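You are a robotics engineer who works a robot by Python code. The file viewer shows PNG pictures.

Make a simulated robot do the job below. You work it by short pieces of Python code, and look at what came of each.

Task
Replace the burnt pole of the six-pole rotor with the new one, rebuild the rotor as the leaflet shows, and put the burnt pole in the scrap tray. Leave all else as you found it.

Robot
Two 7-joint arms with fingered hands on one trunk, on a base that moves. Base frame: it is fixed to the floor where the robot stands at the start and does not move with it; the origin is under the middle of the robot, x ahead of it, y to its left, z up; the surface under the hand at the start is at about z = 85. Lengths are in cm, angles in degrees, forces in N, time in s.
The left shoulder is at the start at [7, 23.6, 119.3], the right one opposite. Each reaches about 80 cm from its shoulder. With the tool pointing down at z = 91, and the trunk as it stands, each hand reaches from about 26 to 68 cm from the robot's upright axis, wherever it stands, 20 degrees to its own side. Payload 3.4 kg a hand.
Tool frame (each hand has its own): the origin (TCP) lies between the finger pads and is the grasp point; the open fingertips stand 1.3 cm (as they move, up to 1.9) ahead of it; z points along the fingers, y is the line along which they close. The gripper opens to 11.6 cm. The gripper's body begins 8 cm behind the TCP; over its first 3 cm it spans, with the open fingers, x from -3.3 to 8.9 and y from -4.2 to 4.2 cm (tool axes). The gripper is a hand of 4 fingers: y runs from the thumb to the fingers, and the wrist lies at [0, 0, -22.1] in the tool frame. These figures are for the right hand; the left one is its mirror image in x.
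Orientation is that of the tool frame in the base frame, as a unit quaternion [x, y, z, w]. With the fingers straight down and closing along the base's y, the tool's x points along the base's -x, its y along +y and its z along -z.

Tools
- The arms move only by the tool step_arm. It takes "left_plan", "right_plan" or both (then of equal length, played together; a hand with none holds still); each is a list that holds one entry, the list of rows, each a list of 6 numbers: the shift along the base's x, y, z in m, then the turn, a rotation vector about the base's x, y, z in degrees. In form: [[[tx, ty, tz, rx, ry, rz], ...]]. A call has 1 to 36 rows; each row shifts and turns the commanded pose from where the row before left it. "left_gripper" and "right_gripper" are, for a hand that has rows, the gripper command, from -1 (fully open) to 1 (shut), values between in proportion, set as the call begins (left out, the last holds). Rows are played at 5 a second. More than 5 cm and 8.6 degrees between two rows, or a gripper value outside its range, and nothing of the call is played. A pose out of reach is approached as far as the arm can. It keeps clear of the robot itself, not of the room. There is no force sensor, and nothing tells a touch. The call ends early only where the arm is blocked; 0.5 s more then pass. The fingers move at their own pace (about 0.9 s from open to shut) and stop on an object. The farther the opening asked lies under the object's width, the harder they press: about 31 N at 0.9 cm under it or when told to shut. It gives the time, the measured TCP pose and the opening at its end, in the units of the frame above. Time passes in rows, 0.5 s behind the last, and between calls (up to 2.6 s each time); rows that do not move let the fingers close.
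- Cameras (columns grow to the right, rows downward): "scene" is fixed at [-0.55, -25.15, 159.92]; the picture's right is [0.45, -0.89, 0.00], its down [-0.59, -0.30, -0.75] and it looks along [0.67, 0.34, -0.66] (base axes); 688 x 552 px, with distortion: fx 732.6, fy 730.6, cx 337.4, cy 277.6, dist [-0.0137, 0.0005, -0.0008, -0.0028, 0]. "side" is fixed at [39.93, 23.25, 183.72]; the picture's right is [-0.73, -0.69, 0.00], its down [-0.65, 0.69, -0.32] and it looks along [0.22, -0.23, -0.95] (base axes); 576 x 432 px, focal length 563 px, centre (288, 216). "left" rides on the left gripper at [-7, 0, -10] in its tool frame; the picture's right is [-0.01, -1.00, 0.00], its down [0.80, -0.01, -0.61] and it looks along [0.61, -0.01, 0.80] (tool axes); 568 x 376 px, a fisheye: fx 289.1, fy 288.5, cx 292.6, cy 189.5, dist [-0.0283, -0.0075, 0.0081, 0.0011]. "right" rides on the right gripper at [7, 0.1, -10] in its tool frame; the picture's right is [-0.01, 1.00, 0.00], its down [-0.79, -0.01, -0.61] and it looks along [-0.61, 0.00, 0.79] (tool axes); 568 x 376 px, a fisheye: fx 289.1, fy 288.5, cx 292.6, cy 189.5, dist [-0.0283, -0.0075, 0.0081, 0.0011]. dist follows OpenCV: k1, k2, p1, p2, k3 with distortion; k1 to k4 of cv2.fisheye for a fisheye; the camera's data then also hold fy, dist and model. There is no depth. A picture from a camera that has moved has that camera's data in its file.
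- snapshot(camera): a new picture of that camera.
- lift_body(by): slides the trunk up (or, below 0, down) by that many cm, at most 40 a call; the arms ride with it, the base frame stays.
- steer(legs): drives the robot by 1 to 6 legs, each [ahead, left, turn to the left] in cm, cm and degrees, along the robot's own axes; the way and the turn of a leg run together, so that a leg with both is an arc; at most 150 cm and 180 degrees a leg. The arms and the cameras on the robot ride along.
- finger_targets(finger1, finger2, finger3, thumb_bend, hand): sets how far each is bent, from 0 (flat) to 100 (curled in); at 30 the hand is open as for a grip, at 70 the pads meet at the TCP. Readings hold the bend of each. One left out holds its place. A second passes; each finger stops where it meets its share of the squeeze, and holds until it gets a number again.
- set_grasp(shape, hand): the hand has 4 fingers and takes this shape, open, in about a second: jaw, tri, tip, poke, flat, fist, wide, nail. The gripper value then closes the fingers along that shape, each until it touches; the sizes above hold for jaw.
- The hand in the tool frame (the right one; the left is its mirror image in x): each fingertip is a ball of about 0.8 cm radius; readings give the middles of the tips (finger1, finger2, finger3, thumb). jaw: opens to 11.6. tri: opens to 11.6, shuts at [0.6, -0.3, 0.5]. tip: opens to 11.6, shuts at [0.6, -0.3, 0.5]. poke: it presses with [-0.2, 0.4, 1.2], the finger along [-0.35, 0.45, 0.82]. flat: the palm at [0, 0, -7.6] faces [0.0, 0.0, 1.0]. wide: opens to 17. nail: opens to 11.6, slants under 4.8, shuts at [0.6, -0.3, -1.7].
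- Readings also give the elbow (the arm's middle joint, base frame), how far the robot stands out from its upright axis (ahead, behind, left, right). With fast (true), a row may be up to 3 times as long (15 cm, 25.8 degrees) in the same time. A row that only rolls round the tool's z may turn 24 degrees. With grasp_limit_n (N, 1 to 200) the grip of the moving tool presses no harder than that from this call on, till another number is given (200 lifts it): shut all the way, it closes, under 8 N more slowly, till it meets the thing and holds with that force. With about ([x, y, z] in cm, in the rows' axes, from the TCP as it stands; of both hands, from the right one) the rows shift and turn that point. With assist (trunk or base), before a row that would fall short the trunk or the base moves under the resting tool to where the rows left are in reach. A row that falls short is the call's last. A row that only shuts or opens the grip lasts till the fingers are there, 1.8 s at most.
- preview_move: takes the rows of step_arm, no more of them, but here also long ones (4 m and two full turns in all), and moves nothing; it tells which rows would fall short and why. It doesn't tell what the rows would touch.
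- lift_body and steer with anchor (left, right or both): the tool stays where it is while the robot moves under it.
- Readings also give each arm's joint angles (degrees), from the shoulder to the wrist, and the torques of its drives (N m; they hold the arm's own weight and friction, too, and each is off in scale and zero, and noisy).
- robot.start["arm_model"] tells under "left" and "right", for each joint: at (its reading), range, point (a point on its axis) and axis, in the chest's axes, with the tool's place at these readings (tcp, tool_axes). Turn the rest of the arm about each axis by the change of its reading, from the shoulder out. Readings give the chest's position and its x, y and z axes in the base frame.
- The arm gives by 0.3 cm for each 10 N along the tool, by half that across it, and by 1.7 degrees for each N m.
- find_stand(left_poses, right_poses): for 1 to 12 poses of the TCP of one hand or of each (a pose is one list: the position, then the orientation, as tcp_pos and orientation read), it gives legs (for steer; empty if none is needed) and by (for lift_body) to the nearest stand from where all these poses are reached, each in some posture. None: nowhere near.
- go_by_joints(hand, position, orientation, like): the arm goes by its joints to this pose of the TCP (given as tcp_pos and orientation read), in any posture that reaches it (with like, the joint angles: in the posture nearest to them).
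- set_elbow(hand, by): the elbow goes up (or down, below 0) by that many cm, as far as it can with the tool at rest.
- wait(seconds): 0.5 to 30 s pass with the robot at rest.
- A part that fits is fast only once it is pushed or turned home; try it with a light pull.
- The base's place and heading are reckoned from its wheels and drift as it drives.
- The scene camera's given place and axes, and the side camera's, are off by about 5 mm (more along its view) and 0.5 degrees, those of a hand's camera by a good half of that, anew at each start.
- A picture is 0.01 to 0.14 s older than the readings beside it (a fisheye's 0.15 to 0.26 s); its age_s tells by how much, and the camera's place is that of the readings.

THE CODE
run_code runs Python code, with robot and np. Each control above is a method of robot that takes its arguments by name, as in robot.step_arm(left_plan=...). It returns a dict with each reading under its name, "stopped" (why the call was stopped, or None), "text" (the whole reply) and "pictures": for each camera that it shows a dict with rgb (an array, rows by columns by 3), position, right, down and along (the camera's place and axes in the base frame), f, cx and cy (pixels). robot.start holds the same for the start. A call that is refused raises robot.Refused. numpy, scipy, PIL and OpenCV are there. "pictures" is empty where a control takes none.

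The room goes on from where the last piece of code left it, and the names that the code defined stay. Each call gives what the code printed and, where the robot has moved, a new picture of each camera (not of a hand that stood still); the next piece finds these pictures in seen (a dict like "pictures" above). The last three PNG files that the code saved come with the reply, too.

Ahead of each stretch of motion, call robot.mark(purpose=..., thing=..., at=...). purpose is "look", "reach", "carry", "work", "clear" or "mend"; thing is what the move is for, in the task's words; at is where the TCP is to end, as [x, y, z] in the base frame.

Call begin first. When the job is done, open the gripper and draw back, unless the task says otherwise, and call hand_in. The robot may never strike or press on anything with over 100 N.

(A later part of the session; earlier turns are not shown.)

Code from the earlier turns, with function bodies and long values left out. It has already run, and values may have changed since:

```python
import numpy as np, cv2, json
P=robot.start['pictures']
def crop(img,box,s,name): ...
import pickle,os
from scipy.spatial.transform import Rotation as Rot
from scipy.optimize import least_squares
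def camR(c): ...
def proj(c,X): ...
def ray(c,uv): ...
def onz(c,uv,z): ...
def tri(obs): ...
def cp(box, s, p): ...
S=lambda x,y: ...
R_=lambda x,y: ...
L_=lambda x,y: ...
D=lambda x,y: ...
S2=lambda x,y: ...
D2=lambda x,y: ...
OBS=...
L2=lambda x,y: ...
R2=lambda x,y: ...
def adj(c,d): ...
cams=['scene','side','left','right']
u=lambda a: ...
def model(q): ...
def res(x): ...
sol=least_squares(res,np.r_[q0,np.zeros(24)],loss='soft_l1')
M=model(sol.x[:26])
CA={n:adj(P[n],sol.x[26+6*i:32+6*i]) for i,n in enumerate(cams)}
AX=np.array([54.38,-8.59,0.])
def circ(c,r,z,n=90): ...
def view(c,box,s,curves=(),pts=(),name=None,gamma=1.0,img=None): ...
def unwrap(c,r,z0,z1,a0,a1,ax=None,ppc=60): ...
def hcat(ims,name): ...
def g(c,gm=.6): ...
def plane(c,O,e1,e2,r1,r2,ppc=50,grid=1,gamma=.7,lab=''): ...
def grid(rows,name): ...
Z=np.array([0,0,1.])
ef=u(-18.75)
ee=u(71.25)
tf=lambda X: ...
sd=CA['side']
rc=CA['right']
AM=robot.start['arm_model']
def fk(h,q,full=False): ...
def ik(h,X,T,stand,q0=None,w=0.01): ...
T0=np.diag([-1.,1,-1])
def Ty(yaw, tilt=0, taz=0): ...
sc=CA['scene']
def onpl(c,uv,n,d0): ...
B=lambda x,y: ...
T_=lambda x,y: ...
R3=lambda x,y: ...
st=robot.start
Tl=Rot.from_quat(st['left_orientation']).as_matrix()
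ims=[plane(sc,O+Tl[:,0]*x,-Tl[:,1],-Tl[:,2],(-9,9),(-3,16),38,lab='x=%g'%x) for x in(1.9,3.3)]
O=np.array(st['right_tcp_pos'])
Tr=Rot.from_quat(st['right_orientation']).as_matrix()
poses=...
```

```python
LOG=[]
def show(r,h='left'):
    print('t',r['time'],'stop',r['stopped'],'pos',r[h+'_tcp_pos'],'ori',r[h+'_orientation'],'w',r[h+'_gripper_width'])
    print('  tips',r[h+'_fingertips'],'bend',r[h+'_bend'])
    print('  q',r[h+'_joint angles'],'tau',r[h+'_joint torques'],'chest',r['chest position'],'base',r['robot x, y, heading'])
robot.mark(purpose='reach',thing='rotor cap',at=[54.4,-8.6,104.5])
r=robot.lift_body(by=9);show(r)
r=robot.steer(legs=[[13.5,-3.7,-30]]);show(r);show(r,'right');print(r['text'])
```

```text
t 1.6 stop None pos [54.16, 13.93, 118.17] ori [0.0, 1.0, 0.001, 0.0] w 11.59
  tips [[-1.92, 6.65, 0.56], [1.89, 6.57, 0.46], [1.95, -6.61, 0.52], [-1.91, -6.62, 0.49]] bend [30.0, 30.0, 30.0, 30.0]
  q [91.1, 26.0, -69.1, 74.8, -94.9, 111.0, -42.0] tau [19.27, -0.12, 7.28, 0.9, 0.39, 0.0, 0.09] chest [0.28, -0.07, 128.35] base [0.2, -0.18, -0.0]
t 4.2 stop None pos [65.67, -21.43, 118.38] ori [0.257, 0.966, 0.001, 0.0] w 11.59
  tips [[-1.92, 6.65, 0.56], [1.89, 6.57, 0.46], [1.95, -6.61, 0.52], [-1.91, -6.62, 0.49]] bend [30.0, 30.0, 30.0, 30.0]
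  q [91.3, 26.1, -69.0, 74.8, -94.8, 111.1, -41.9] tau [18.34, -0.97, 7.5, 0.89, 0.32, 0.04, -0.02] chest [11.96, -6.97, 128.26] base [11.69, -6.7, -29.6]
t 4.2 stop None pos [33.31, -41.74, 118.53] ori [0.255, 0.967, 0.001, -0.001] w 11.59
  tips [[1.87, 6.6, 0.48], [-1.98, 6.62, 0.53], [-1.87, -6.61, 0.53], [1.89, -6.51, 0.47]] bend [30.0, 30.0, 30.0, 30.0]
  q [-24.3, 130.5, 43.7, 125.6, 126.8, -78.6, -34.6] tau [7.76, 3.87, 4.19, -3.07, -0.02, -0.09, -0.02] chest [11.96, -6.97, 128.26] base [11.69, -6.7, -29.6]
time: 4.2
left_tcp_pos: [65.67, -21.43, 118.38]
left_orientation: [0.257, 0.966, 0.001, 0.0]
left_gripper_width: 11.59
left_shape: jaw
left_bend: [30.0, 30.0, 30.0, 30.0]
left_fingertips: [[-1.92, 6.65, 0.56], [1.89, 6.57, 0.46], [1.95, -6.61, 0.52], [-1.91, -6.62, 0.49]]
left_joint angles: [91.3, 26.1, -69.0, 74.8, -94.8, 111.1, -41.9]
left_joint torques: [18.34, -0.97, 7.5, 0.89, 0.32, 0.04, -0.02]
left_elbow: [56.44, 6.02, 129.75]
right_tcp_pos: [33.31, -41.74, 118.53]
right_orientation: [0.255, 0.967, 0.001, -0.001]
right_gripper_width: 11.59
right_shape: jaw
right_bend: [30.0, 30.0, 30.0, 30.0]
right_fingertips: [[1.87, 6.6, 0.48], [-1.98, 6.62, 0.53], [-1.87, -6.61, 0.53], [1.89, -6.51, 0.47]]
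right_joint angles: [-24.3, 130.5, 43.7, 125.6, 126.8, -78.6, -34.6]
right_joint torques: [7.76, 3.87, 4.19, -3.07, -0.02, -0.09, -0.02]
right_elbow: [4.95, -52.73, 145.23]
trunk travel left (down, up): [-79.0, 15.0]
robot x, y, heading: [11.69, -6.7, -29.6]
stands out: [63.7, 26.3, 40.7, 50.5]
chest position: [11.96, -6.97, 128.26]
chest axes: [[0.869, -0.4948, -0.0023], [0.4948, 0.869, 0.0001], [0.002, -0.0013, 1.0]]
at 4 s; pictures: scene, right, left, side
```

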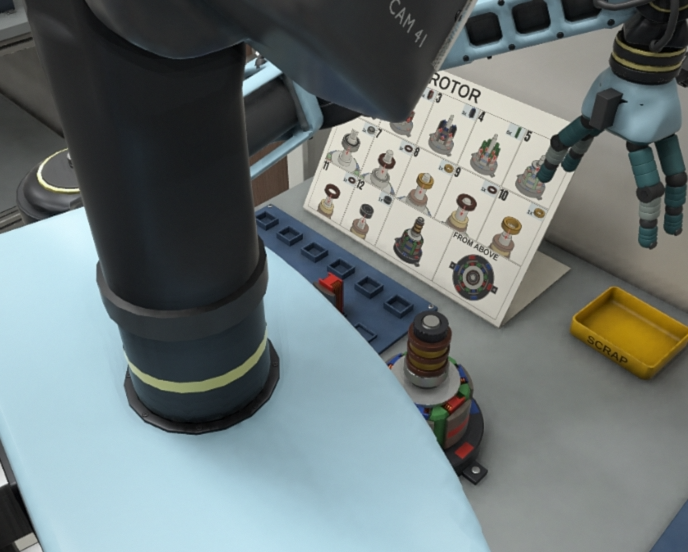

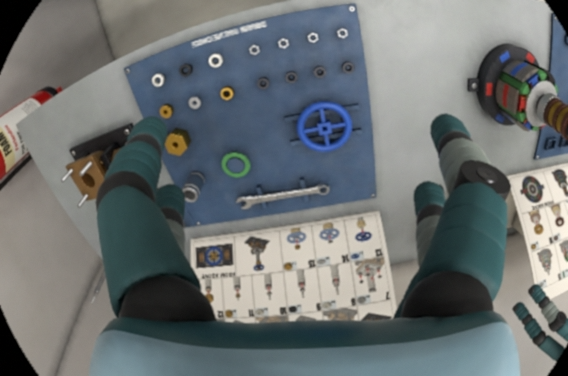

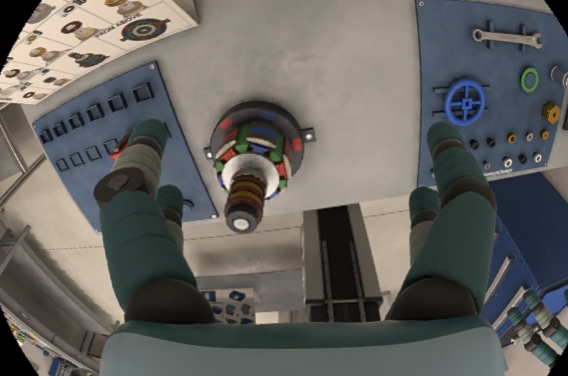

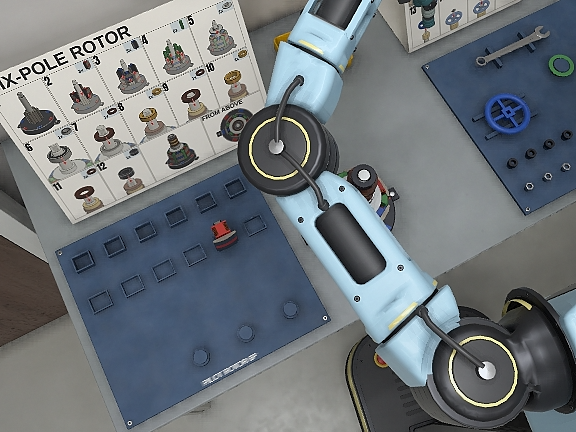

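```python
P1=dict(seen);pickle.dump(P1,open('P1.pkl','wb'))
def local_corr(n):
    c=P[n];a=CA[n];Rm=camR(c)
    return np.r_[Rm@(a['position']-c['position']),np.degrees(Rot.from_matrix(Rm@camR(a).T).as_rotvec())]
HC={n:local_corr(n) for n in('left','right')};print(HC)
def hc(c,d):
    c=dict(c);Rm=camR(c);c['position']=c['position']+Rm.T@d[:3]
    A=(Rm.T@Rot.from_rotvec(np.radians(d[3:])).as_matrix()).T
    c['right'],c['down'],c['along']=A;return c
cl=hc(P1['left'],HC['left']);cr=hc(P1['right'],HC['right'])
keys=['top','screwL','screwR','red2','m2','m3','ws6','ws5','ws4','ps4','ps3']
MM=dict(M);MM['red3']=AX+6.8*u(71.34+180)+87.83*Z;MM['blue3']=AX+6.8*u(71.34+240)+87.83*Z
view(cl,(90,50,330,240),5.5,pts=[MM[k] for k in MM],name='a.png')
view(cr,(460,10,568,170),7,pts=[MM[k] for k in MM],name='b.png')
hcat([view(hc(P1['side'],np.zeros(6)),(200,205,250,260),12),view(P1['scene'],(440,240,510,310),10)],'c.png')
```

```text
{'left': array([-0.11163945,  0.08676327,  0.04846098, -0.22561826, -0.05967368,
       -0.06355829]), 'right': array([-0.18742304,  0.11168031,  0.10544762, -0.09348688, -0.12857541,
        0.04030688])}
at 4 s; pictures: a.png, b.png, c.png
```

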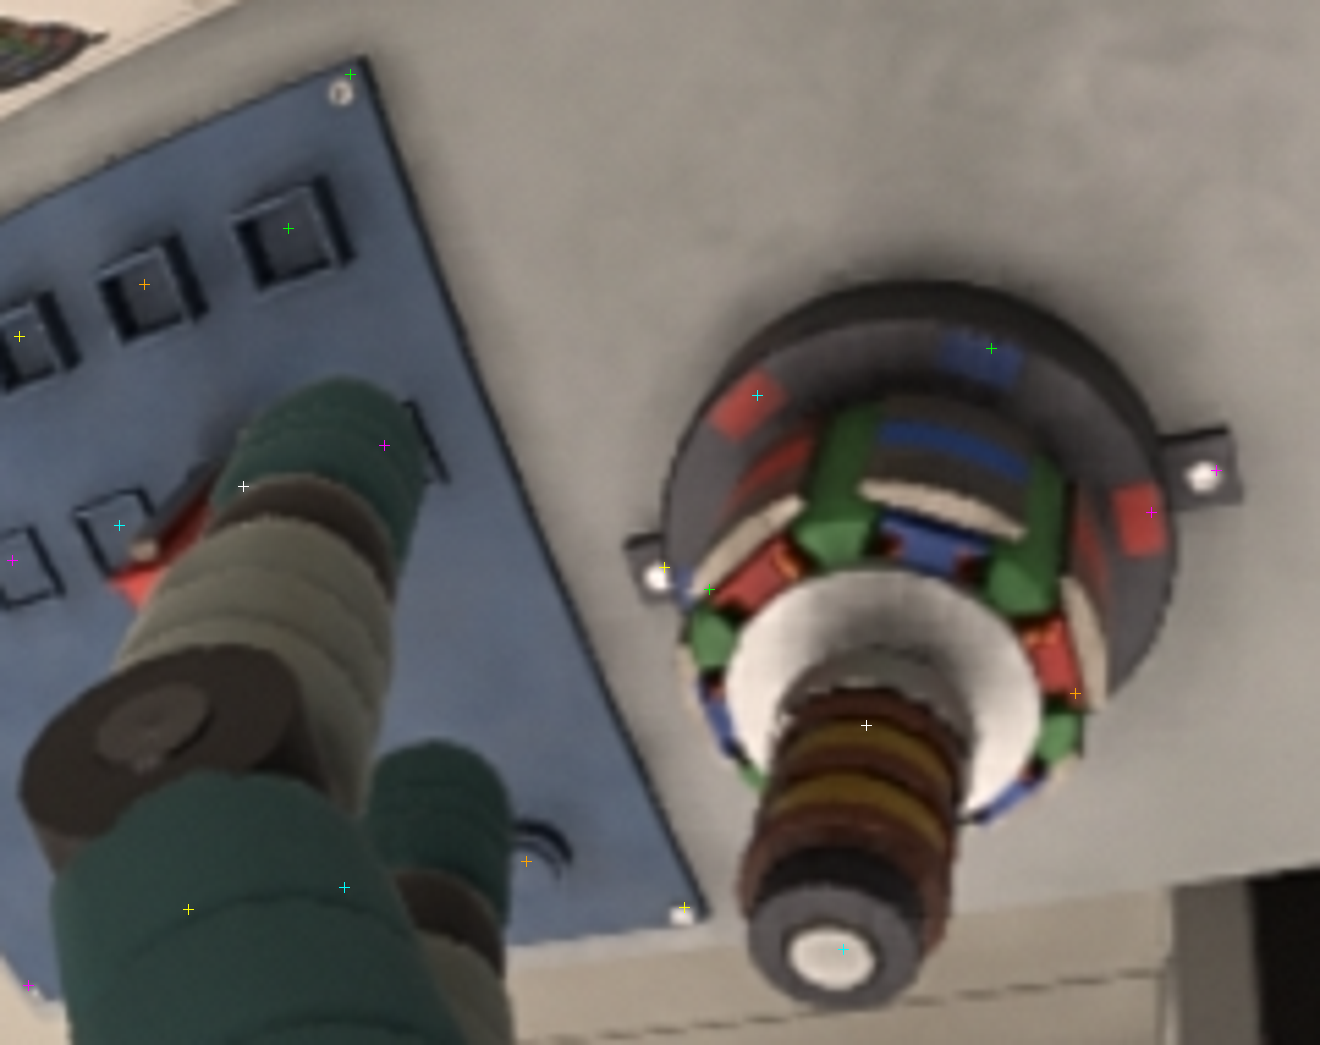

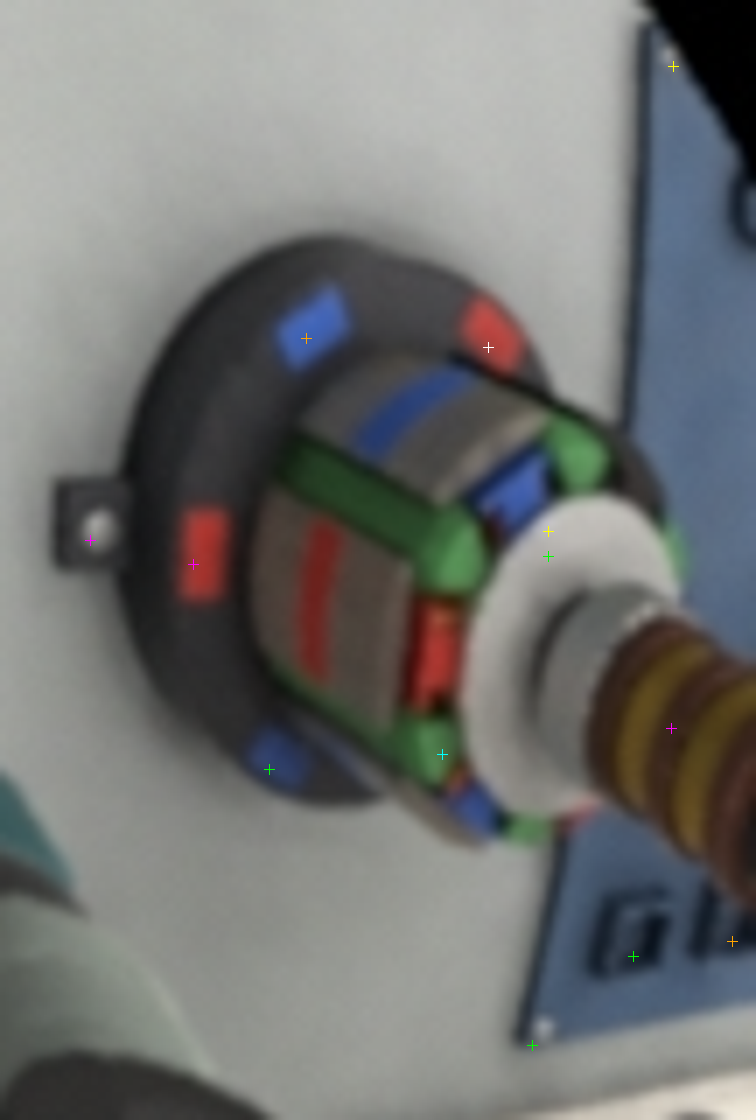

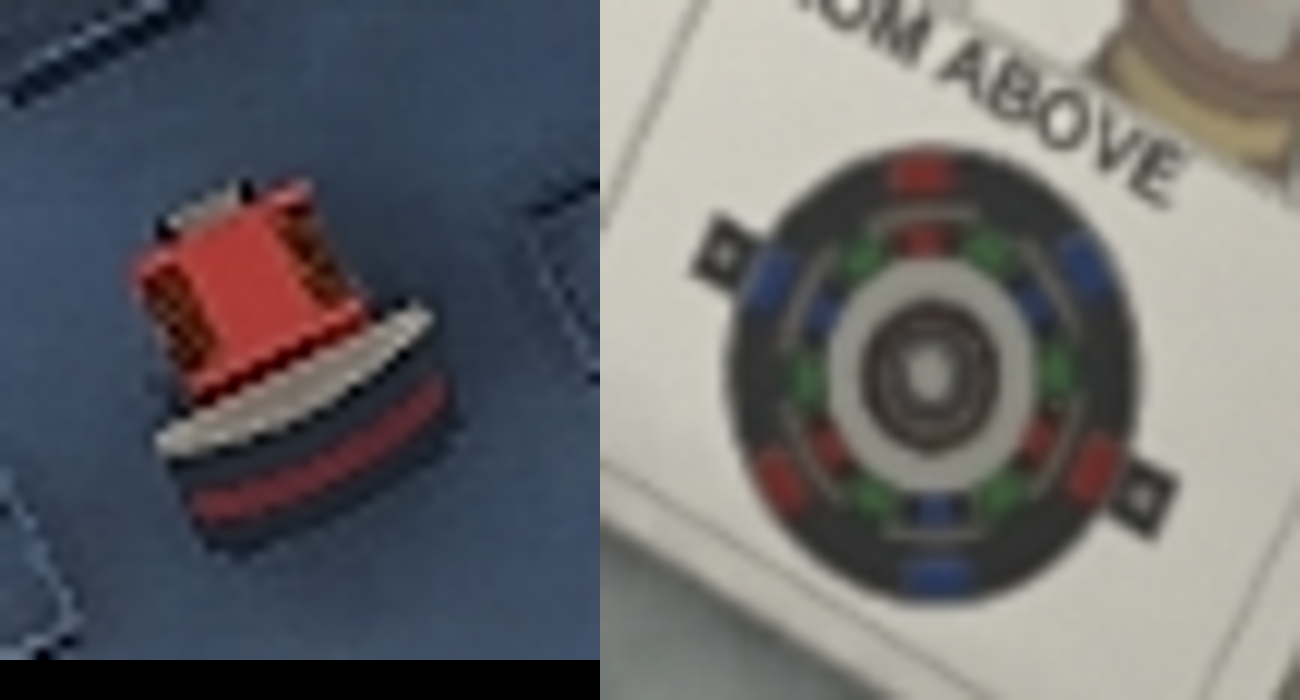

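```python
La=lambda x,y:cp((90,50),5.5,(x,y));Ra=lambda x,y:cp((460,10),7,(x,y))
FR=[]  # (camname, cam, obs, is_world)
for n in cams: FR.append((n,P[n],{k:o[n] for k,o in OBS.items() if n in o},True))
FR.append(('left',P1['left'],{'top':La(831,956),'screwL':La(656,576),'screwR':La(1204,476),'red2':La(745,404),'red3':La(1140,520),'blue3':La(982,357),'m2':La(682,915),'m3':La(341,93),'ws6':La(283,237),'ws5':La(139,293)},False))
FR.append(('right',P1['right'],{'screwR':Ra(100,528),'red3':Ra(204,555),'blue1':Ra(314,329),'m3':Ra(543,1027),'m2':Ra(669,55)},False))
def model2(q):
    M=model(q);C=np.array([q[0],q[1],0])
    M['red3']=C+q[7]*u(q[2]+180)+q[6]*Z;M['blue3']=C+q[7]*u(q[2]+240)+q[6]*Z;return M
def wt(c,t):
    c=dict(c);Rm=Rot.from_euler('z',t[2],degrees=True).as_matrix();o=np.array([12,-7,0.])
    c['position']=Rm@(c['position']-o)+o+[t[0],t[1],0]
    for k in('right','down','along'): c[k]=Rm@c[k]
    return c
def fcam(x,j):
    n,c,o,w=FR[j];i=cams.index(n);c=hc(c,x[26+6*i:32+6*i])
    if w:c=wt(c,x[50:53])
    if i>=2:c=adj(c,x[53+6*j:59+6*j])
    return c
def res2(x):
    M=model2(x[:26]);r=list(x[26:38]/.35)+list(x[38:50]/.19)+list(x[50:53]/.6)+list((x[53:].reshape(-1,6)/[.06,.06,.06,.08,.08,.08]).ravel())
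    for j,(n,c,o,w) in enumerate(FR):
        c=fcam(x,j);ks=list(o)
        r+=list(((proj(c,[M[k] for k in ks])-[o[k] for k in ks])/.35).ravel())
    return np.array(r)
def bundle():
    global XB,M,AX,HC,CF
    x0=np.r_[sol.x[:26],np.zeros(27+6*len(FR))]
    s=least_squares(res2,x0,loss='soft_l1');XB=s.x;M=model2(XB[:26]);AX=np.array([XB[0],XB[1],0])
    HC={n:XB[26+6*i:32+6*i] for i,n in enumerate(cams)}
    cov=np.linalg.inv(s.jac.T@s.jac);sg=np.sqrt(np.diag(cov))
    print(XB[:26].round(2));print('sig',sg[:4].round(2));print(XB[26:50].reshape(4,6).round(2),XB[50:53].round(2));print(XB[53:].reshape(-1,6).round(2))
    for j,(n,c,o,w) in enumerate(FR):
        c=fcam(XB,j);print(n,{k:(proj(c,M[k])[0]-o[k]).round(1).tolist() for k in o if np.abs(proj(c,M[k])[0]-o[k]).max()>.45})
def cam(n,src=None):
    c=(seen if src is None else src)[n];c=hc(c,HC[n])
    return wt(c,XB[50:53]) if n in('scene','side') else c
bundle()
```

```text
[ 54.29  -8.13  71.69 104.58  85.83   8.8   87.87   6.8   45.01   8.94
  71.63  36.37  32.27  85.76   4.67   4.05   8.47  86.85   3.25  20.66
   5.97  86.02   3.21  28.68   5.98  86.61]
sig [0.19 0.21 0.21 0.21]
[[ 0.06 -0.4  -0.03 -0.24 -0.09  0.52]
 [-0.01  0.31  0.3  -0.2   0.    0.03]
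 [-0.13  0.13  0.07 -0.2  -0.05 -0.06]
 [-0.21  0.11  0.07 -0.06 -0.06  0.17]] [-0.06  0.14  0.39]
[[ 0.   -0.   -0.   -0.   -0.   -0.  ]
 [ 0.    0.   -0.   -0.   -0.   -0.  ]
 [-0.   -0.   -0.02 -0.    0.02  0.  ]
 [-0.    0.   -0.02 -0.02  0.01  0.01]
 [-0.    0.02  0.02  0.02 -0.   -0.  ]
 [ 0.   -0.02  0.02  0.01 -0.02 -0.04]]
scene {}
side {'blue2': [-0.0, -0.5], 'red2': [1.0, -0.3], 'peg3': [0.1, 0.8]}
left {}
right {}
left {'blue3': [-0.6, -0.0]}
right {'m2': [0.8, -0.1]}
at 4 s; pictures: none, as the robot has not moved
```

```python
AB=XB[2]+60;er=u(AB);et=u(AB+90)
CMD={'left':[np.array(r['left_tcp_pos'],float),Rot.from_quat(r['left_orientation'])],'right':[np.array(r['right_tcp_pos'],float),Rot.from_quat(r['right_orientation'])]}
def gv(w): return float(np.clip(1-2*w/11.6,-1,1))
def rows_from(poses,h='left'):
    p,q=CMD[h];out=[]
    for X,Q in poses:
        out.append(list((X-p)/100)+list(np.degrees((Q*q.inv()).as_rotvec())));p,q=X,Q
    return out
def seg(p0,q0,p1,q1,v=3.5,w=7.5,ease=True,n=None):
    rv=(q1*q0.inv()).as_rotvec();d=np.linalg.norm(p1-p0);a=np.degrees(np.linalg.norm(rv))
    need=max(d/v,a/w,1e-6)
    if n is None: n=max(1,int(np.ceil(need+(1.0 if ease and need>1 else 0))))
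    wts=np.ones(n)
    if ease and n>=3: wts[0]=wts[-1]=.5
    s=np.cumsum(wts)/wts.sum()
    return [(p0+(p1-p0)*t,Rot.from_rotvec(rv*t)*q0) for t in s]
def path(wps,h='left'):
    p,q=CMD[h];out=[]
    for wp in wps:
        X=np.array(wp[0],float);T=wp[1] if len(wp)>1 and wp[1] is not None else q
        Q=T if isinstance(T,Rot) else Rot.from_matrix(T)
        kw=wp[2] if len(wp)>2 else {}
        out+=seg(p,q,X,Q,**kw);p,q=X,Q
    return out
def play(poses,h='left',w=None,quiet=False,**kw):
    global last
    for i in range(0,len(poses),36):
        ps=poses[i:i+36];a={h+'_plan':[rows_from(ps,h)]}
        if w is not None:a[h+'_gripper']=gv(w)
        r=robot.step_arm(**a,**kw);CMD[h]=[ps[-1][0].copy(),ps[-1][1]];last=r
        e=np.array(r[h+'_tcp_pos'])-CMD[h][0];ea=np.degrees((Rot.from_quat(r[h+'_orientation'])*CMD[h][1].inv()).as_rotvec())
        LOG.append((h,CMD[h][0].copy(),CMD[h][1],{k:v for k,v in r.items() if k!='pictures'},r['pictures']))
        if not quiet or r['stopped']:
            print('#%d'%(len(LOG)-1),'cmd',CMD[h][0].round(2),'err',e.round(2),ea.round(2));show(r,h)
        if r['stopped']: print(r['text']);raise RuntimeError('stopped')
    return r
def go(wps,h='left',**kw): return play(path(wps,h),h,**kw)
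def hold(n=1,h='left',**kw): return play([(CMD[h][0].copy(),CMD[h][1])]*n,h,**kw)
def prev(wps,h='left'):
    r=robot.preview_move(**{h+'_plan':[rows_from(path(wps,h),h)[:36]]});print(r['text'])
TR=Ty(AB)
wps=[(AX+109*Z,TR,dict(w=8.3))]
prev(wps)
robot.mark(purpose='reach',thing='rotor cap',at=[54.3,-8.1,104.7])
r=go(wps,w=5.5)
```

```text
every row is in reach
left fingertips at the last pose, as now bent (base frame): [[48.0, -11.0, 108.5], [50.5, -13.8, 108.5], [60.4, -5.0, 108.5], [57.8, -2.2, 108.5]]
#0 cmd [ 54.29  -8.13 109.  ] err [-0.04  0.12  0.14] [ 0.21 -0.09  0.  ]
t 9.8 stop None pos [54.25, -8.01, 109.14] ori [0.912, -0.409, 0.0, -0.002] w 5.46
  tips [[-1.91, 3.46, 0.54], [1.89, 3.46, 0.4], [1.85, -3.46, 0.45], [-1.86, -3.64, 0.53]] bend [51.0, 51.0, 51.0, 51.0]
  q [90.3, 62.1, -84.5, 128.1, -86.6, 94.6, 137.4] tau [12.42, -0.49, 7.54, 0.62, 0.5, 0.16, 0.16] chest [12.01, -6.86, 128.31] base [11.69, -6.7, -29.6]
at 10 s; pictures: scene, left, side
```

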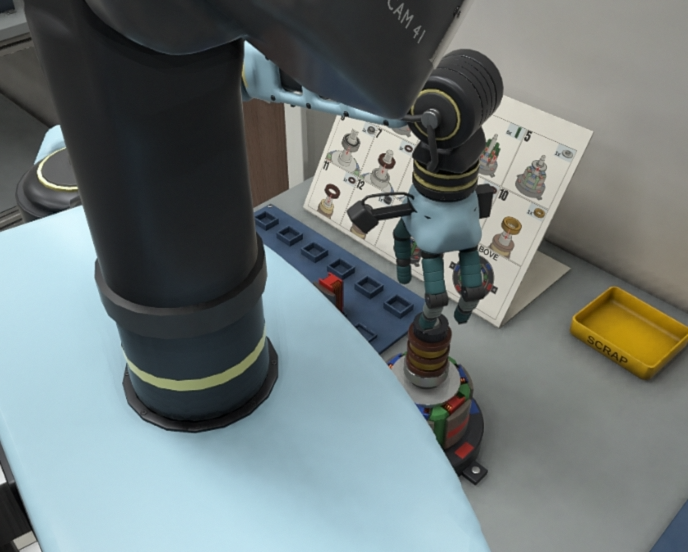

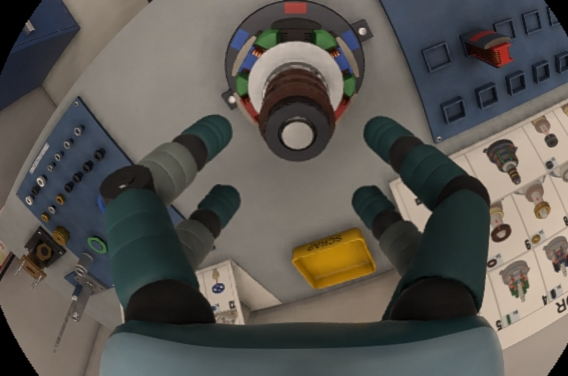

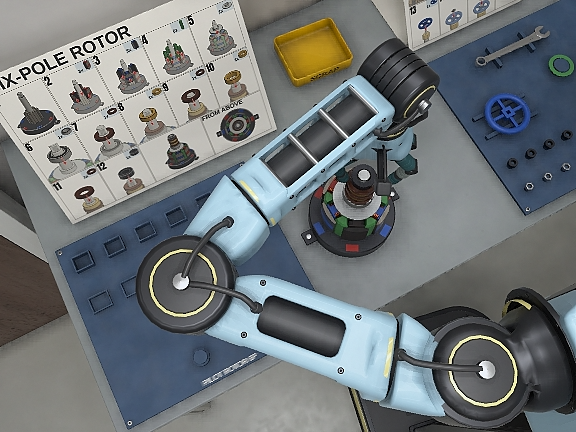

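```python
cl=cam('left')
cv=[circ(AX,.9,104.58),circ(AX,1.9,104.2),circ(AX,2.35,102.9),circ(AX,4,95.3),circ(AX,2.55,98.2)]
view(cl,(215,0,385,170),7,cv,pts=[M[k] for k in M],name='a.png',gamma=.8)
view(cl,(410,0,568,160),7,pts=[M[k] for k in M],name='b.png',gamma=.8)
Tl=CMD['left'][1].as_matrix();O=np.array(r['left_tcp_pos']);Tm=Rot.from_quat(r['left_orientation']).as_matrix()
tipsW=[O+Tm@np.array(t) for t in r['left_fingertips']]
def sph(c,X,rad):
    d=X-c['position'];d/=np.linalg.norm(d);a=np.cross(d,[0.3,0.2,1]);a/=np.linalg.norm(a);b=np.cross(d,a);t=np.linspace(0,6.284,40)
    return X+rad*(np.cos(t)[:,None]*a+np.sin(t)[:,None]*b)
c=cam('scene');c2=cam('side')
hcat([view(c,(385,240,485,345),7,[sph(c,X,.8) for X in tipsW],gamma=.7),view(cl,(160,100,260,240),6,[sph(cl,X,.8) for X in tipsW],gamma=.7)],'c.png')
```

```text
at 10 s; pictures: a.png, b.png, c.png
```

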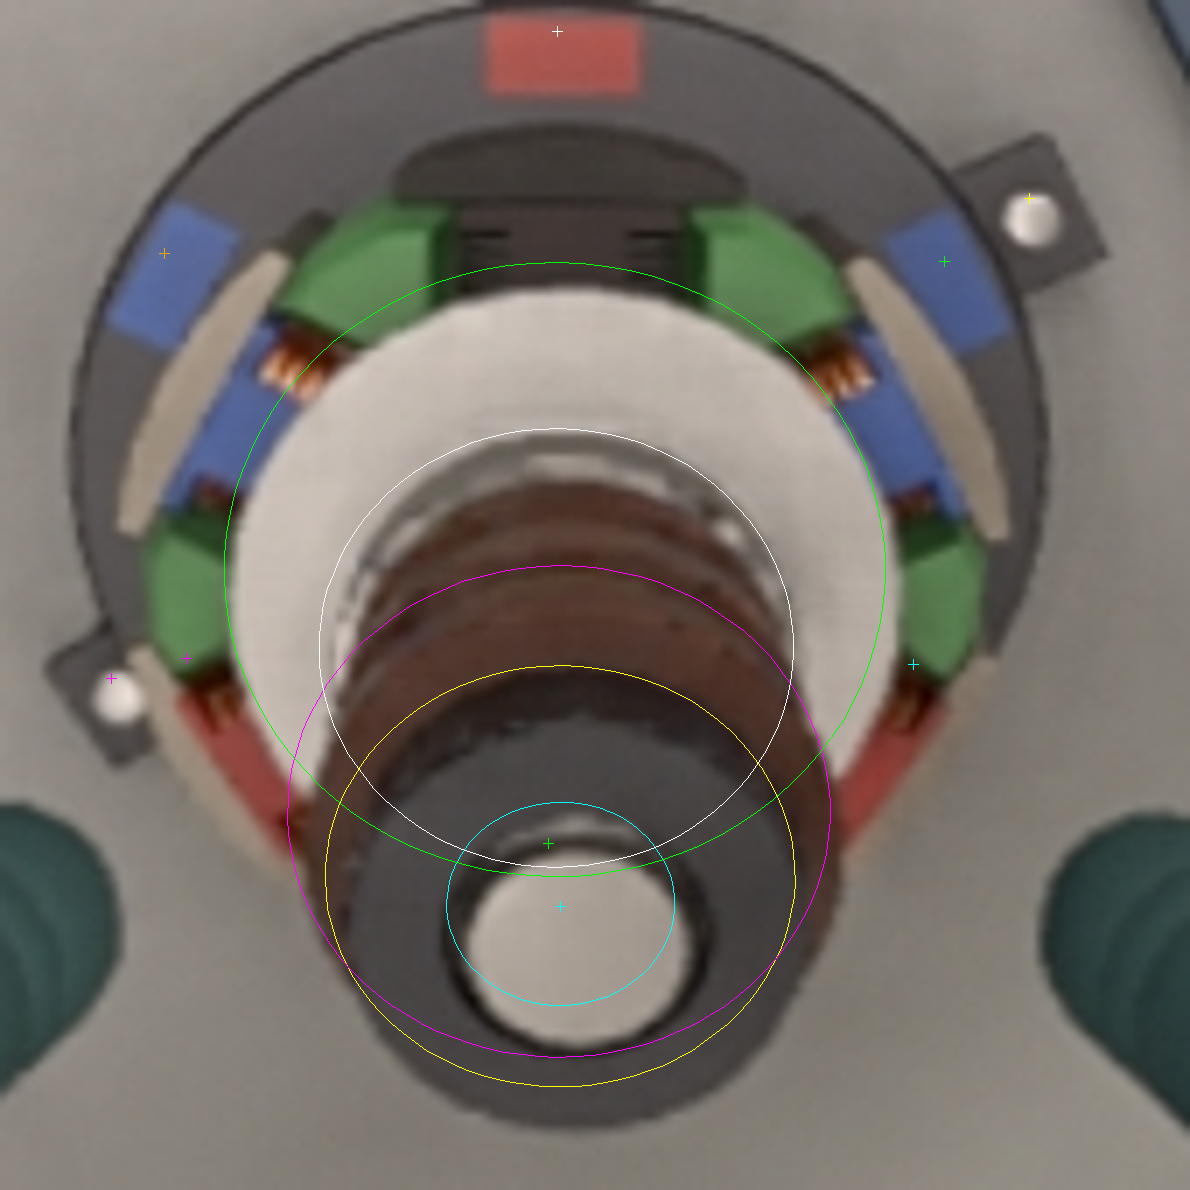

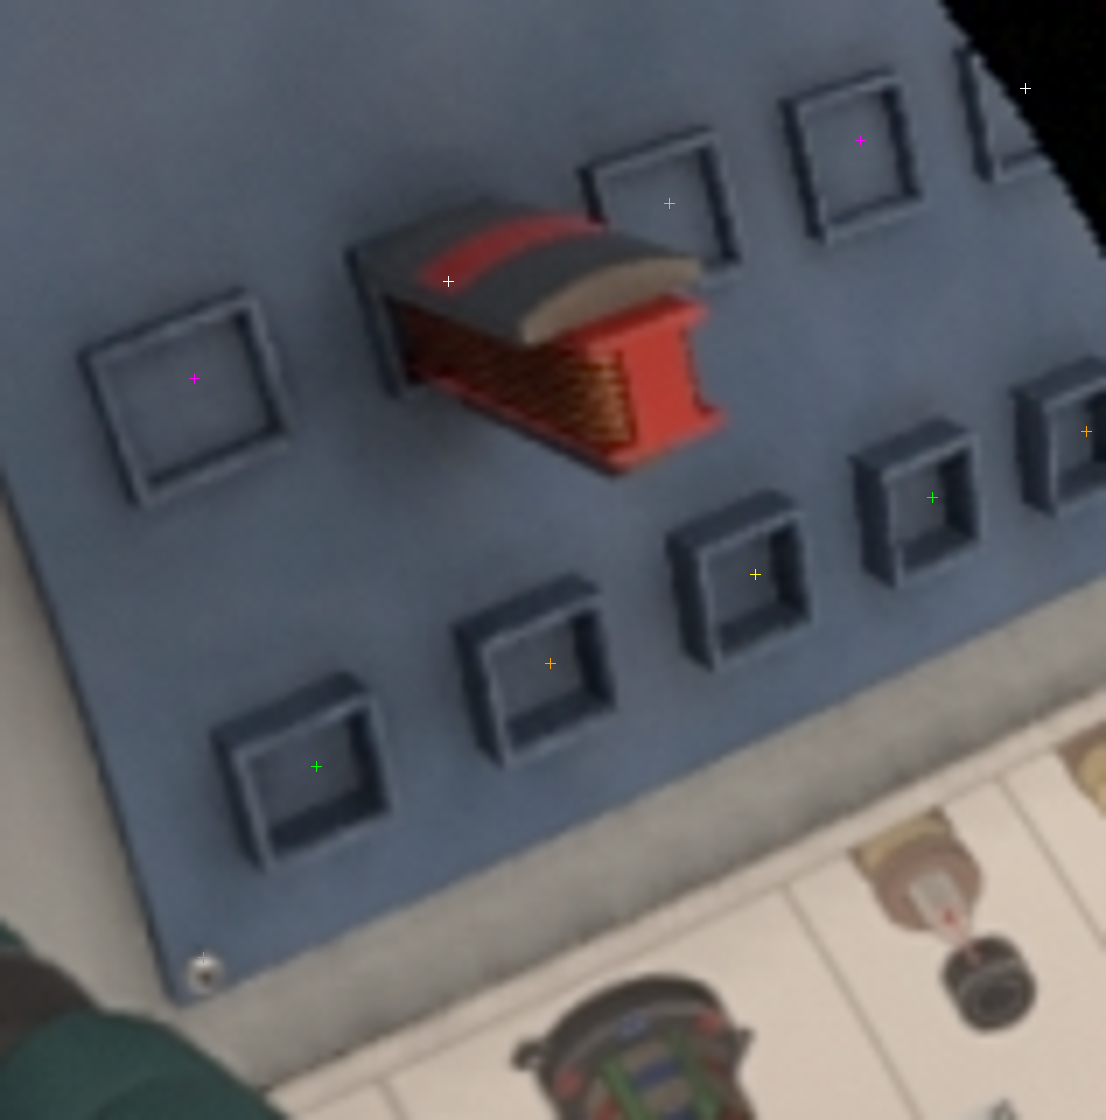

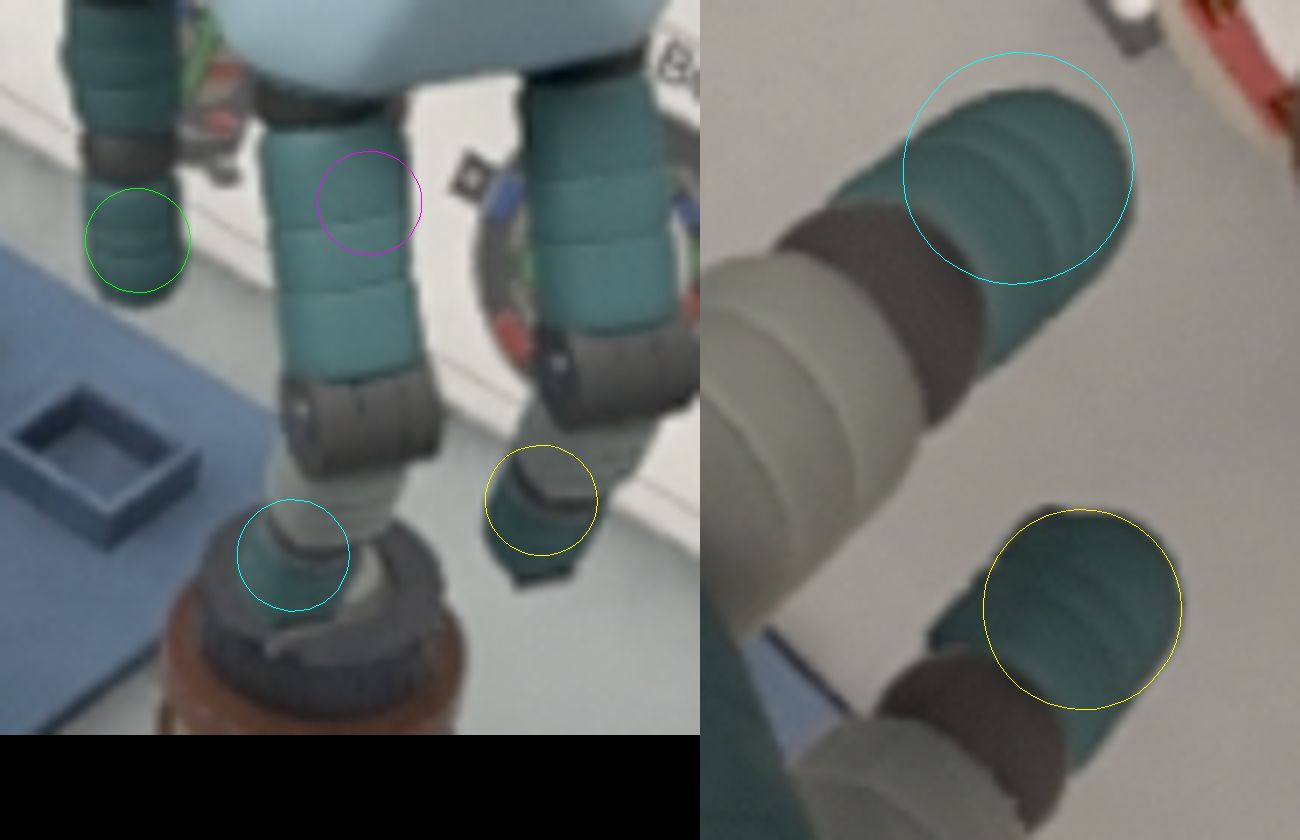

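```python
La=lambda x,y:cp((215,0),7,(x,y));Lb=lambda x,y:cp((410,0),7,(x,y))
FR.append(('left',seen['left'],{'top':La(579,949),'screwL':La(1032,219),'screwR':La(118,698),'redB':La(563,56),'m3':Lb(204,973),'ws6':Lb(314,781),'ws5':Lb(546,680),'ws4':Lb(752,590),'ws3':Lb(929,512),'ps6':Lb(185,396),'ps3':Lb(856,156)},False))
bundle()
cl=fcam(XB,len(FR)-1);zt=XB[3]
cv=[circ(AX,.88,zt),circ(AX,1.9,zt-.35),circ(AX,2.35,zt-1.65),circ(AX,4,zt-9.3),circ(AX,2.5,zt-6.4),circ(AX,1.07,zt-.35)]
view(cl,(215,0,385,170),7,cv,pts=[M[k] for k in M],name='a.png',gamma=.7)
hcat([unwrap(g(cam('scene')),2.3,92,106,106,286),unwrap(g(cam('left',P1)),2.3,92,106,-130,50),unwrap(g(cam('right',P1)),2.3,92,106,140,320)],'b.png')
```

```text
[ 54.48  -8.2   71.68 104.59  85.8    8.8   87.85   6.8   45.2    8.89
  71.61  36.37  32.3   85.74   4.68   4.05   8.47  86.83   3.19  20.65
   5.98  85.99   3.19  28.69   5.99  86.58]
sig [0.06 0.06 0.18 0.19]
[[ 0.08 -0.58  0.03 -0.29 -0.05  0.55]
 [-0.1   0.21  0.34 -0.2  -0.02  0.06]
 [-0.2  -0.01 -0.05 -0.19  0.01  0.01]
 [-0.19  0.21  0.14 -0.09 -0.09  0.2 ]] [-0.03  0.05  0.41]
[[ 0.    0.    0.    0.    0.   -0.  ]
 [ 0.    0.    0.    0.   -0.   -0.  ]
 [-0.01 -0.01 -0.02  0.01  0.03  0.01]
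 [-0.    0.   -0.02 -0.02  0.01  0.01]
 [ 0.    0.02  0.02  0.03 -0.02  0.01]
 [ 0.01 -0.03  0.02  0.01 -0.03 -0.04]
 [-0.01  0.01  0.    0.03 -0.04 -0.02]]
scene {}
side {'blue2': [-0.0, -0.5], 'red2': [1.0, -0.3], 'peg3': [0.1, 0.8]}
left {}
right {}
left {'blue3': [-0.6, -0.0], 'm3': [-0.1, -0.5]}
right {'m2': [0.8, -0.2]}
left {'ps6': [0.9, 0.2]}
at 10 s; pictures: a.png, b.png
```

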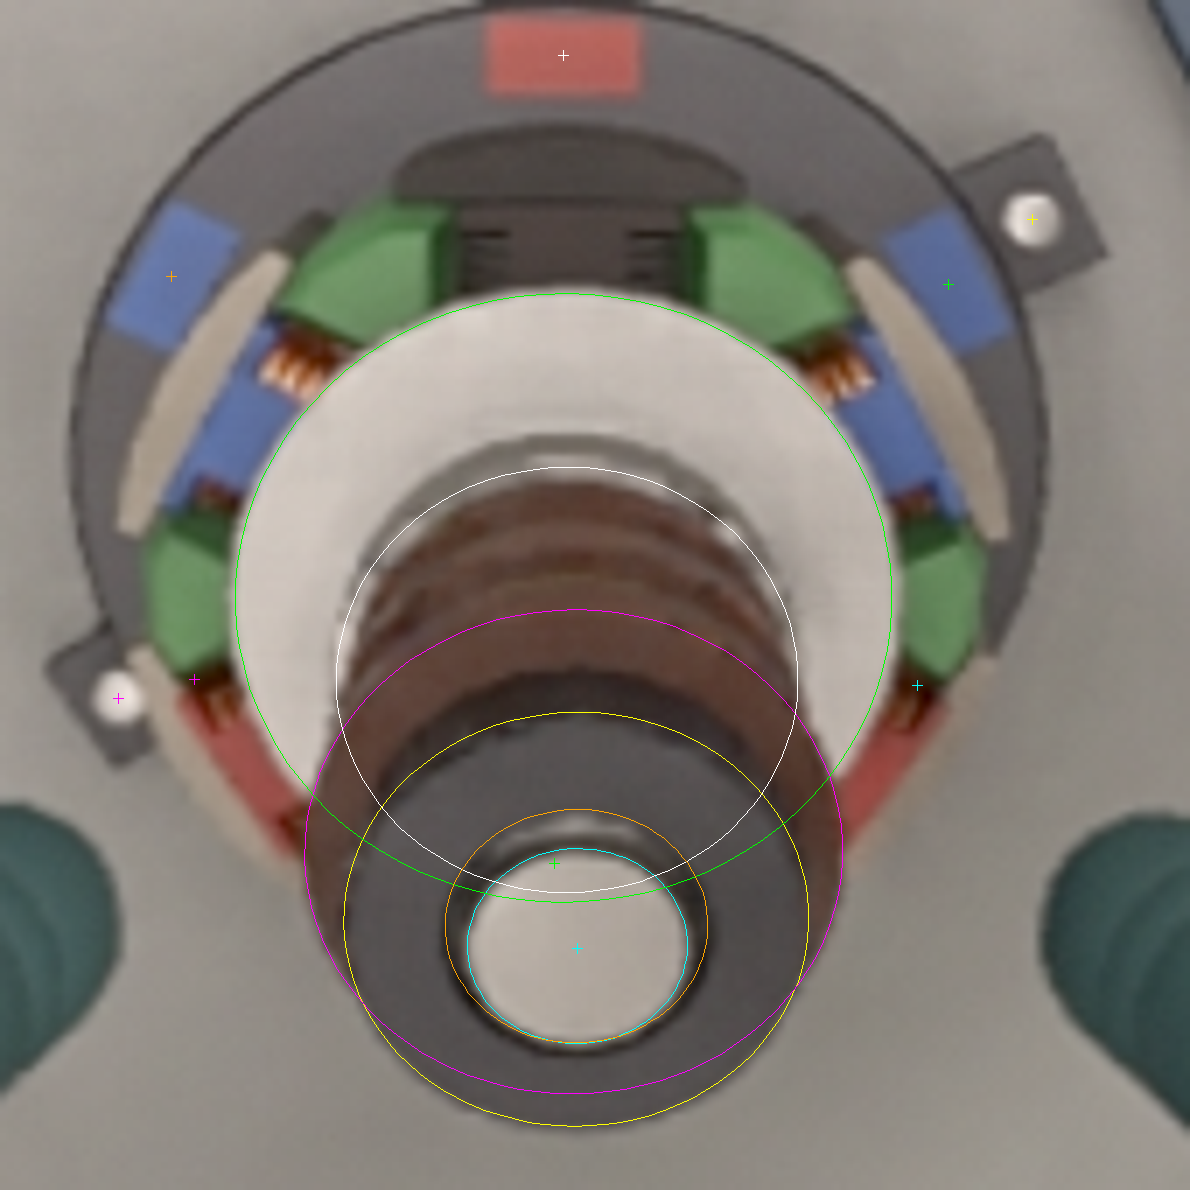

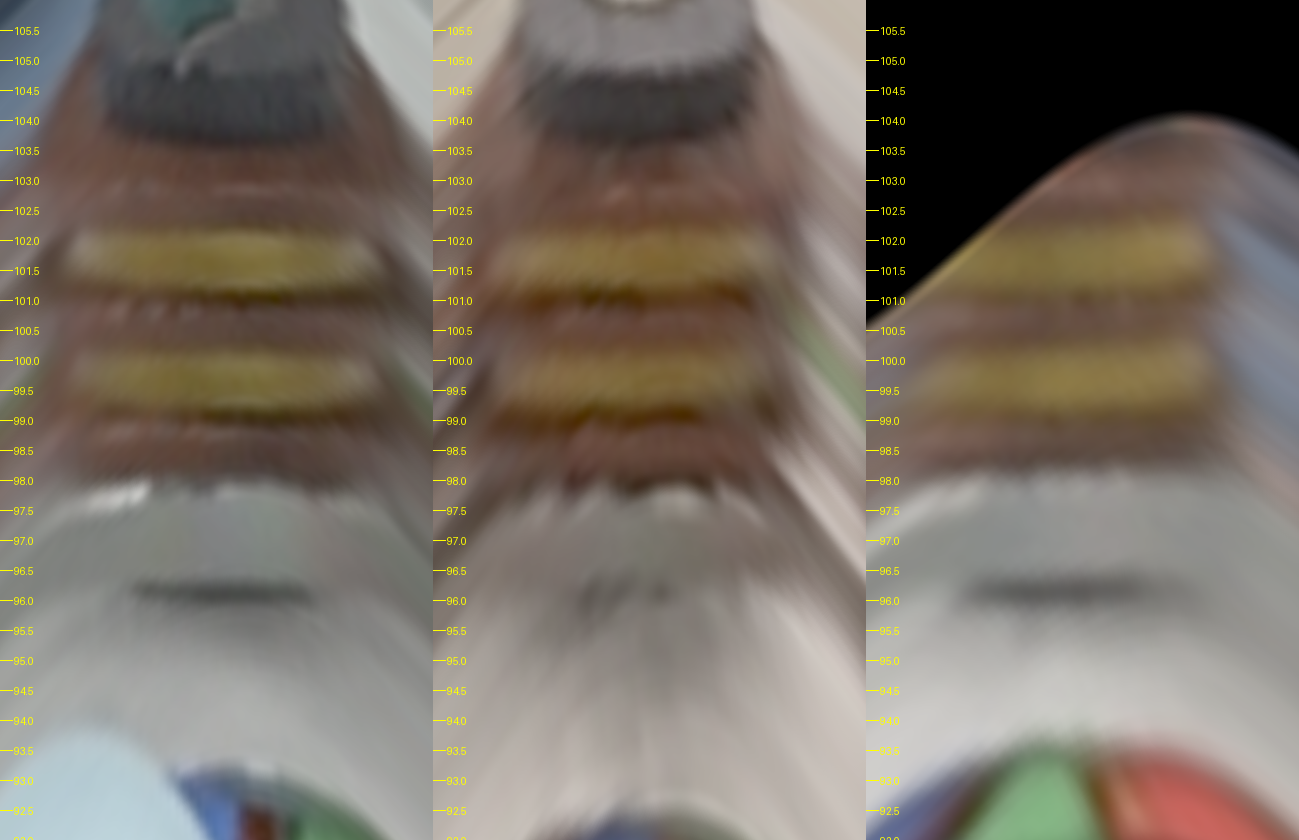

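```python
AB=XB[2]+60;er=u(AB);et=u(AB+90)
OFF=np.array([-0.03,0.09,0.1])   # measured minus commanded
r=go([(AX+104.45*Z-OFF,None,dict(v=2))])
c=cam('scene');cl=cam('left')
def tipsw(r,h='left'):
    O=np.array(r[h+'_tcp_pos']);Tm=Rot.from_quat(r[h+'_orientation']).as_matrix();return [O+Tm@np.array(t) for t in r[h+'_fingertips']]
r=hold(1,w=0,grasp_limit_n=15)
tw=tipsw(r);print(np.round(tw,2),np.mean(tw,0))
c=cam('scene',r['pictures']);cl=cam('left',r['pictures']) if 'left' in r['pictures'] else None
print(r['pictures'].keys())
```

```text
#1 cmd [ 54.51  -8.29 104.35] err [-0.06  0.19  0.05] [ 0.21 -0.09  0.  ]
t 11.2 stop None pos [54.45, -8.1, 104.4] ori [0.912, -0.409, 0.0, -0.002] w 5.46
  tips [[-1.91, 3.46, 0.54], [1.89, 3.46, 0.4], [1.85, -3.46, 0.45], [-1.86, -3.64, 0.53]] bend [51.0, 51.0, 51.0, 51.0]
  q [84.9, 61.9, -88.1, 127.5, -93.7, 89.6, 136.9] tau [11.35, 0.27, 7.1, 1.79, 0.3, 0.03, 0.16] chest [12.01, -6.87, 128.31] base [11.69, -6.7, -29.6]
#2 cmd [ 54.51  -8.29 104.35] err [-0.05  0.24  0.05] [ 0.21 -0.09  0.  ]
t 13.2 stop None pos [54.46, -8.05, 104.4] ori [0.912, -0.409, 0.0, -0.002] w 1.74
  tips [[-1.96, 1.86, 0.49], [1.86, 1.76, 0.51], [1.95, -1.87, 0.46], [-2.04, -1.56, 0.47]] bend [63.0, 63.0, 63.0, 64.0]
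  q [84.9, 61.9, -88.1, 127.6, -93.7, 89.6, 136.9] tau [11.13, 0.21, 7.7, 1.51, 0.42, -0.2, 0.09] chest [12.02, -6.83, 128.31] base [11.69, -6.7, -29.6]
[[ 51.77  -7.82 103.91]
 [ 54.38 -10.61 103.88]
 [ 57.15  -8.26 103.94]
 [ 54.27  -5.49 103.94]] [ 54.39372708  -8.04436041 103.9174082 ]
Traceback (most recent call last):
  File "code17", line 10, in <module>
    c=cam('scene',r['pictures']);cl=cam('left',r['pictures']) if 'left' in r['pictures'] else None
  File "code13", line 36, in cam
    c=(seen if src is None else src)[n];c=hc(c,HC[n])
      ~~~~~~~~~~~~~~~~~~~~~~~~~~~~~~^^^
KeyError: 'scene'
at 13 s; pictures: scene, left, side
```

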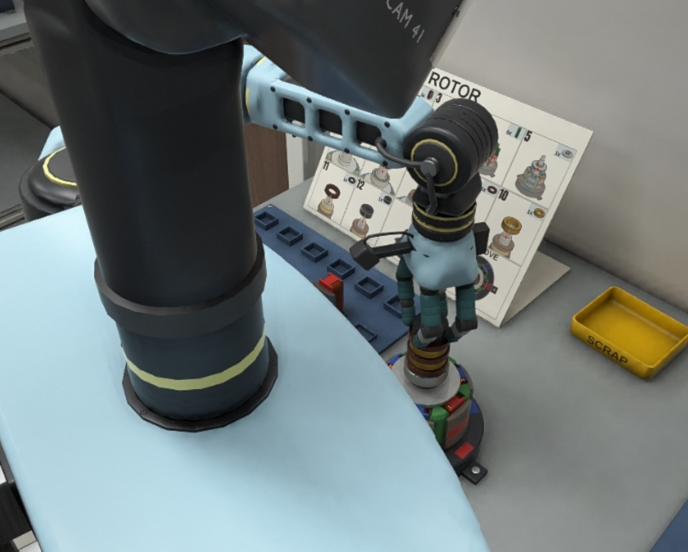

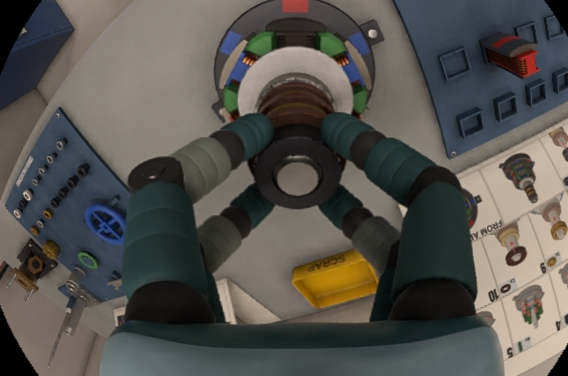

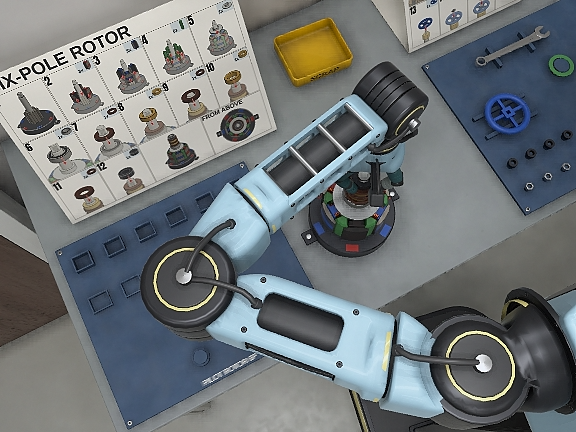

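```python
print(r['pictures'].keys())
PIC={}
def snap(tag=None,names=('left','scene','side')):
    d={n:robot.snapshot(camera=n)['pictures'][n] for n in names}
    if tag:PIC[tag]=d
    return d
PIC['cap_grip']=dict(seen)
GR={'cap':(CMD['left'][0].copy(),dict(last))}
robot.mark(purpose='carry',thing='rotor cap',at=[57.5,12.5,87.3])
r=go([(CMD['left'][0]+.8*Z,None,dict(n=3,ease=False))])
d=snap('cap_pull')
hcat([view(cam('scene',PIC['cap_grip']),(395,290,475,390),8,gamma=.7),view(cam('scene',d),(395,290,475,390),8,gamma=.7)],'a.png')
hcat([view(cam('left',PIC['cap_grip']),(230,90,360,230),5,gamma=.7),view(cam('left',d),(230,90,360,230),5,gamma=.7)],'b.png')
```

```text
dict_keys([])
#3 cmd [ 54.51  -8.29 105.15] err [-0.06  0.32 -0.6 ] [0.3  0.12 0.05]
t 14.3 stop None pos [54.45, -7.97, 104.55] ori [0.913, -0.409, -0.002, -0.002] w 1.58
  tips [[-1.9, 1.48, 0.44], [1.86, 1.61, 0.4], [1.88, -1.44, 0.42], [-1.93, -1.36, 0.42]] bend [66.0, 65.0, 65.0, 65.0]
  q [85.1, 61.8, -87.8, 127.8, -93.3, 90.0, 137.3] tau [19.11, 0.33, 15.24, 1.56, 0.12, -0.44, 0.16] chest [12.1, -6.96, 128.37] base [11.69, -6.7, -29.6]
at 14 s; pictures: scene, side, a.png, b.png
```

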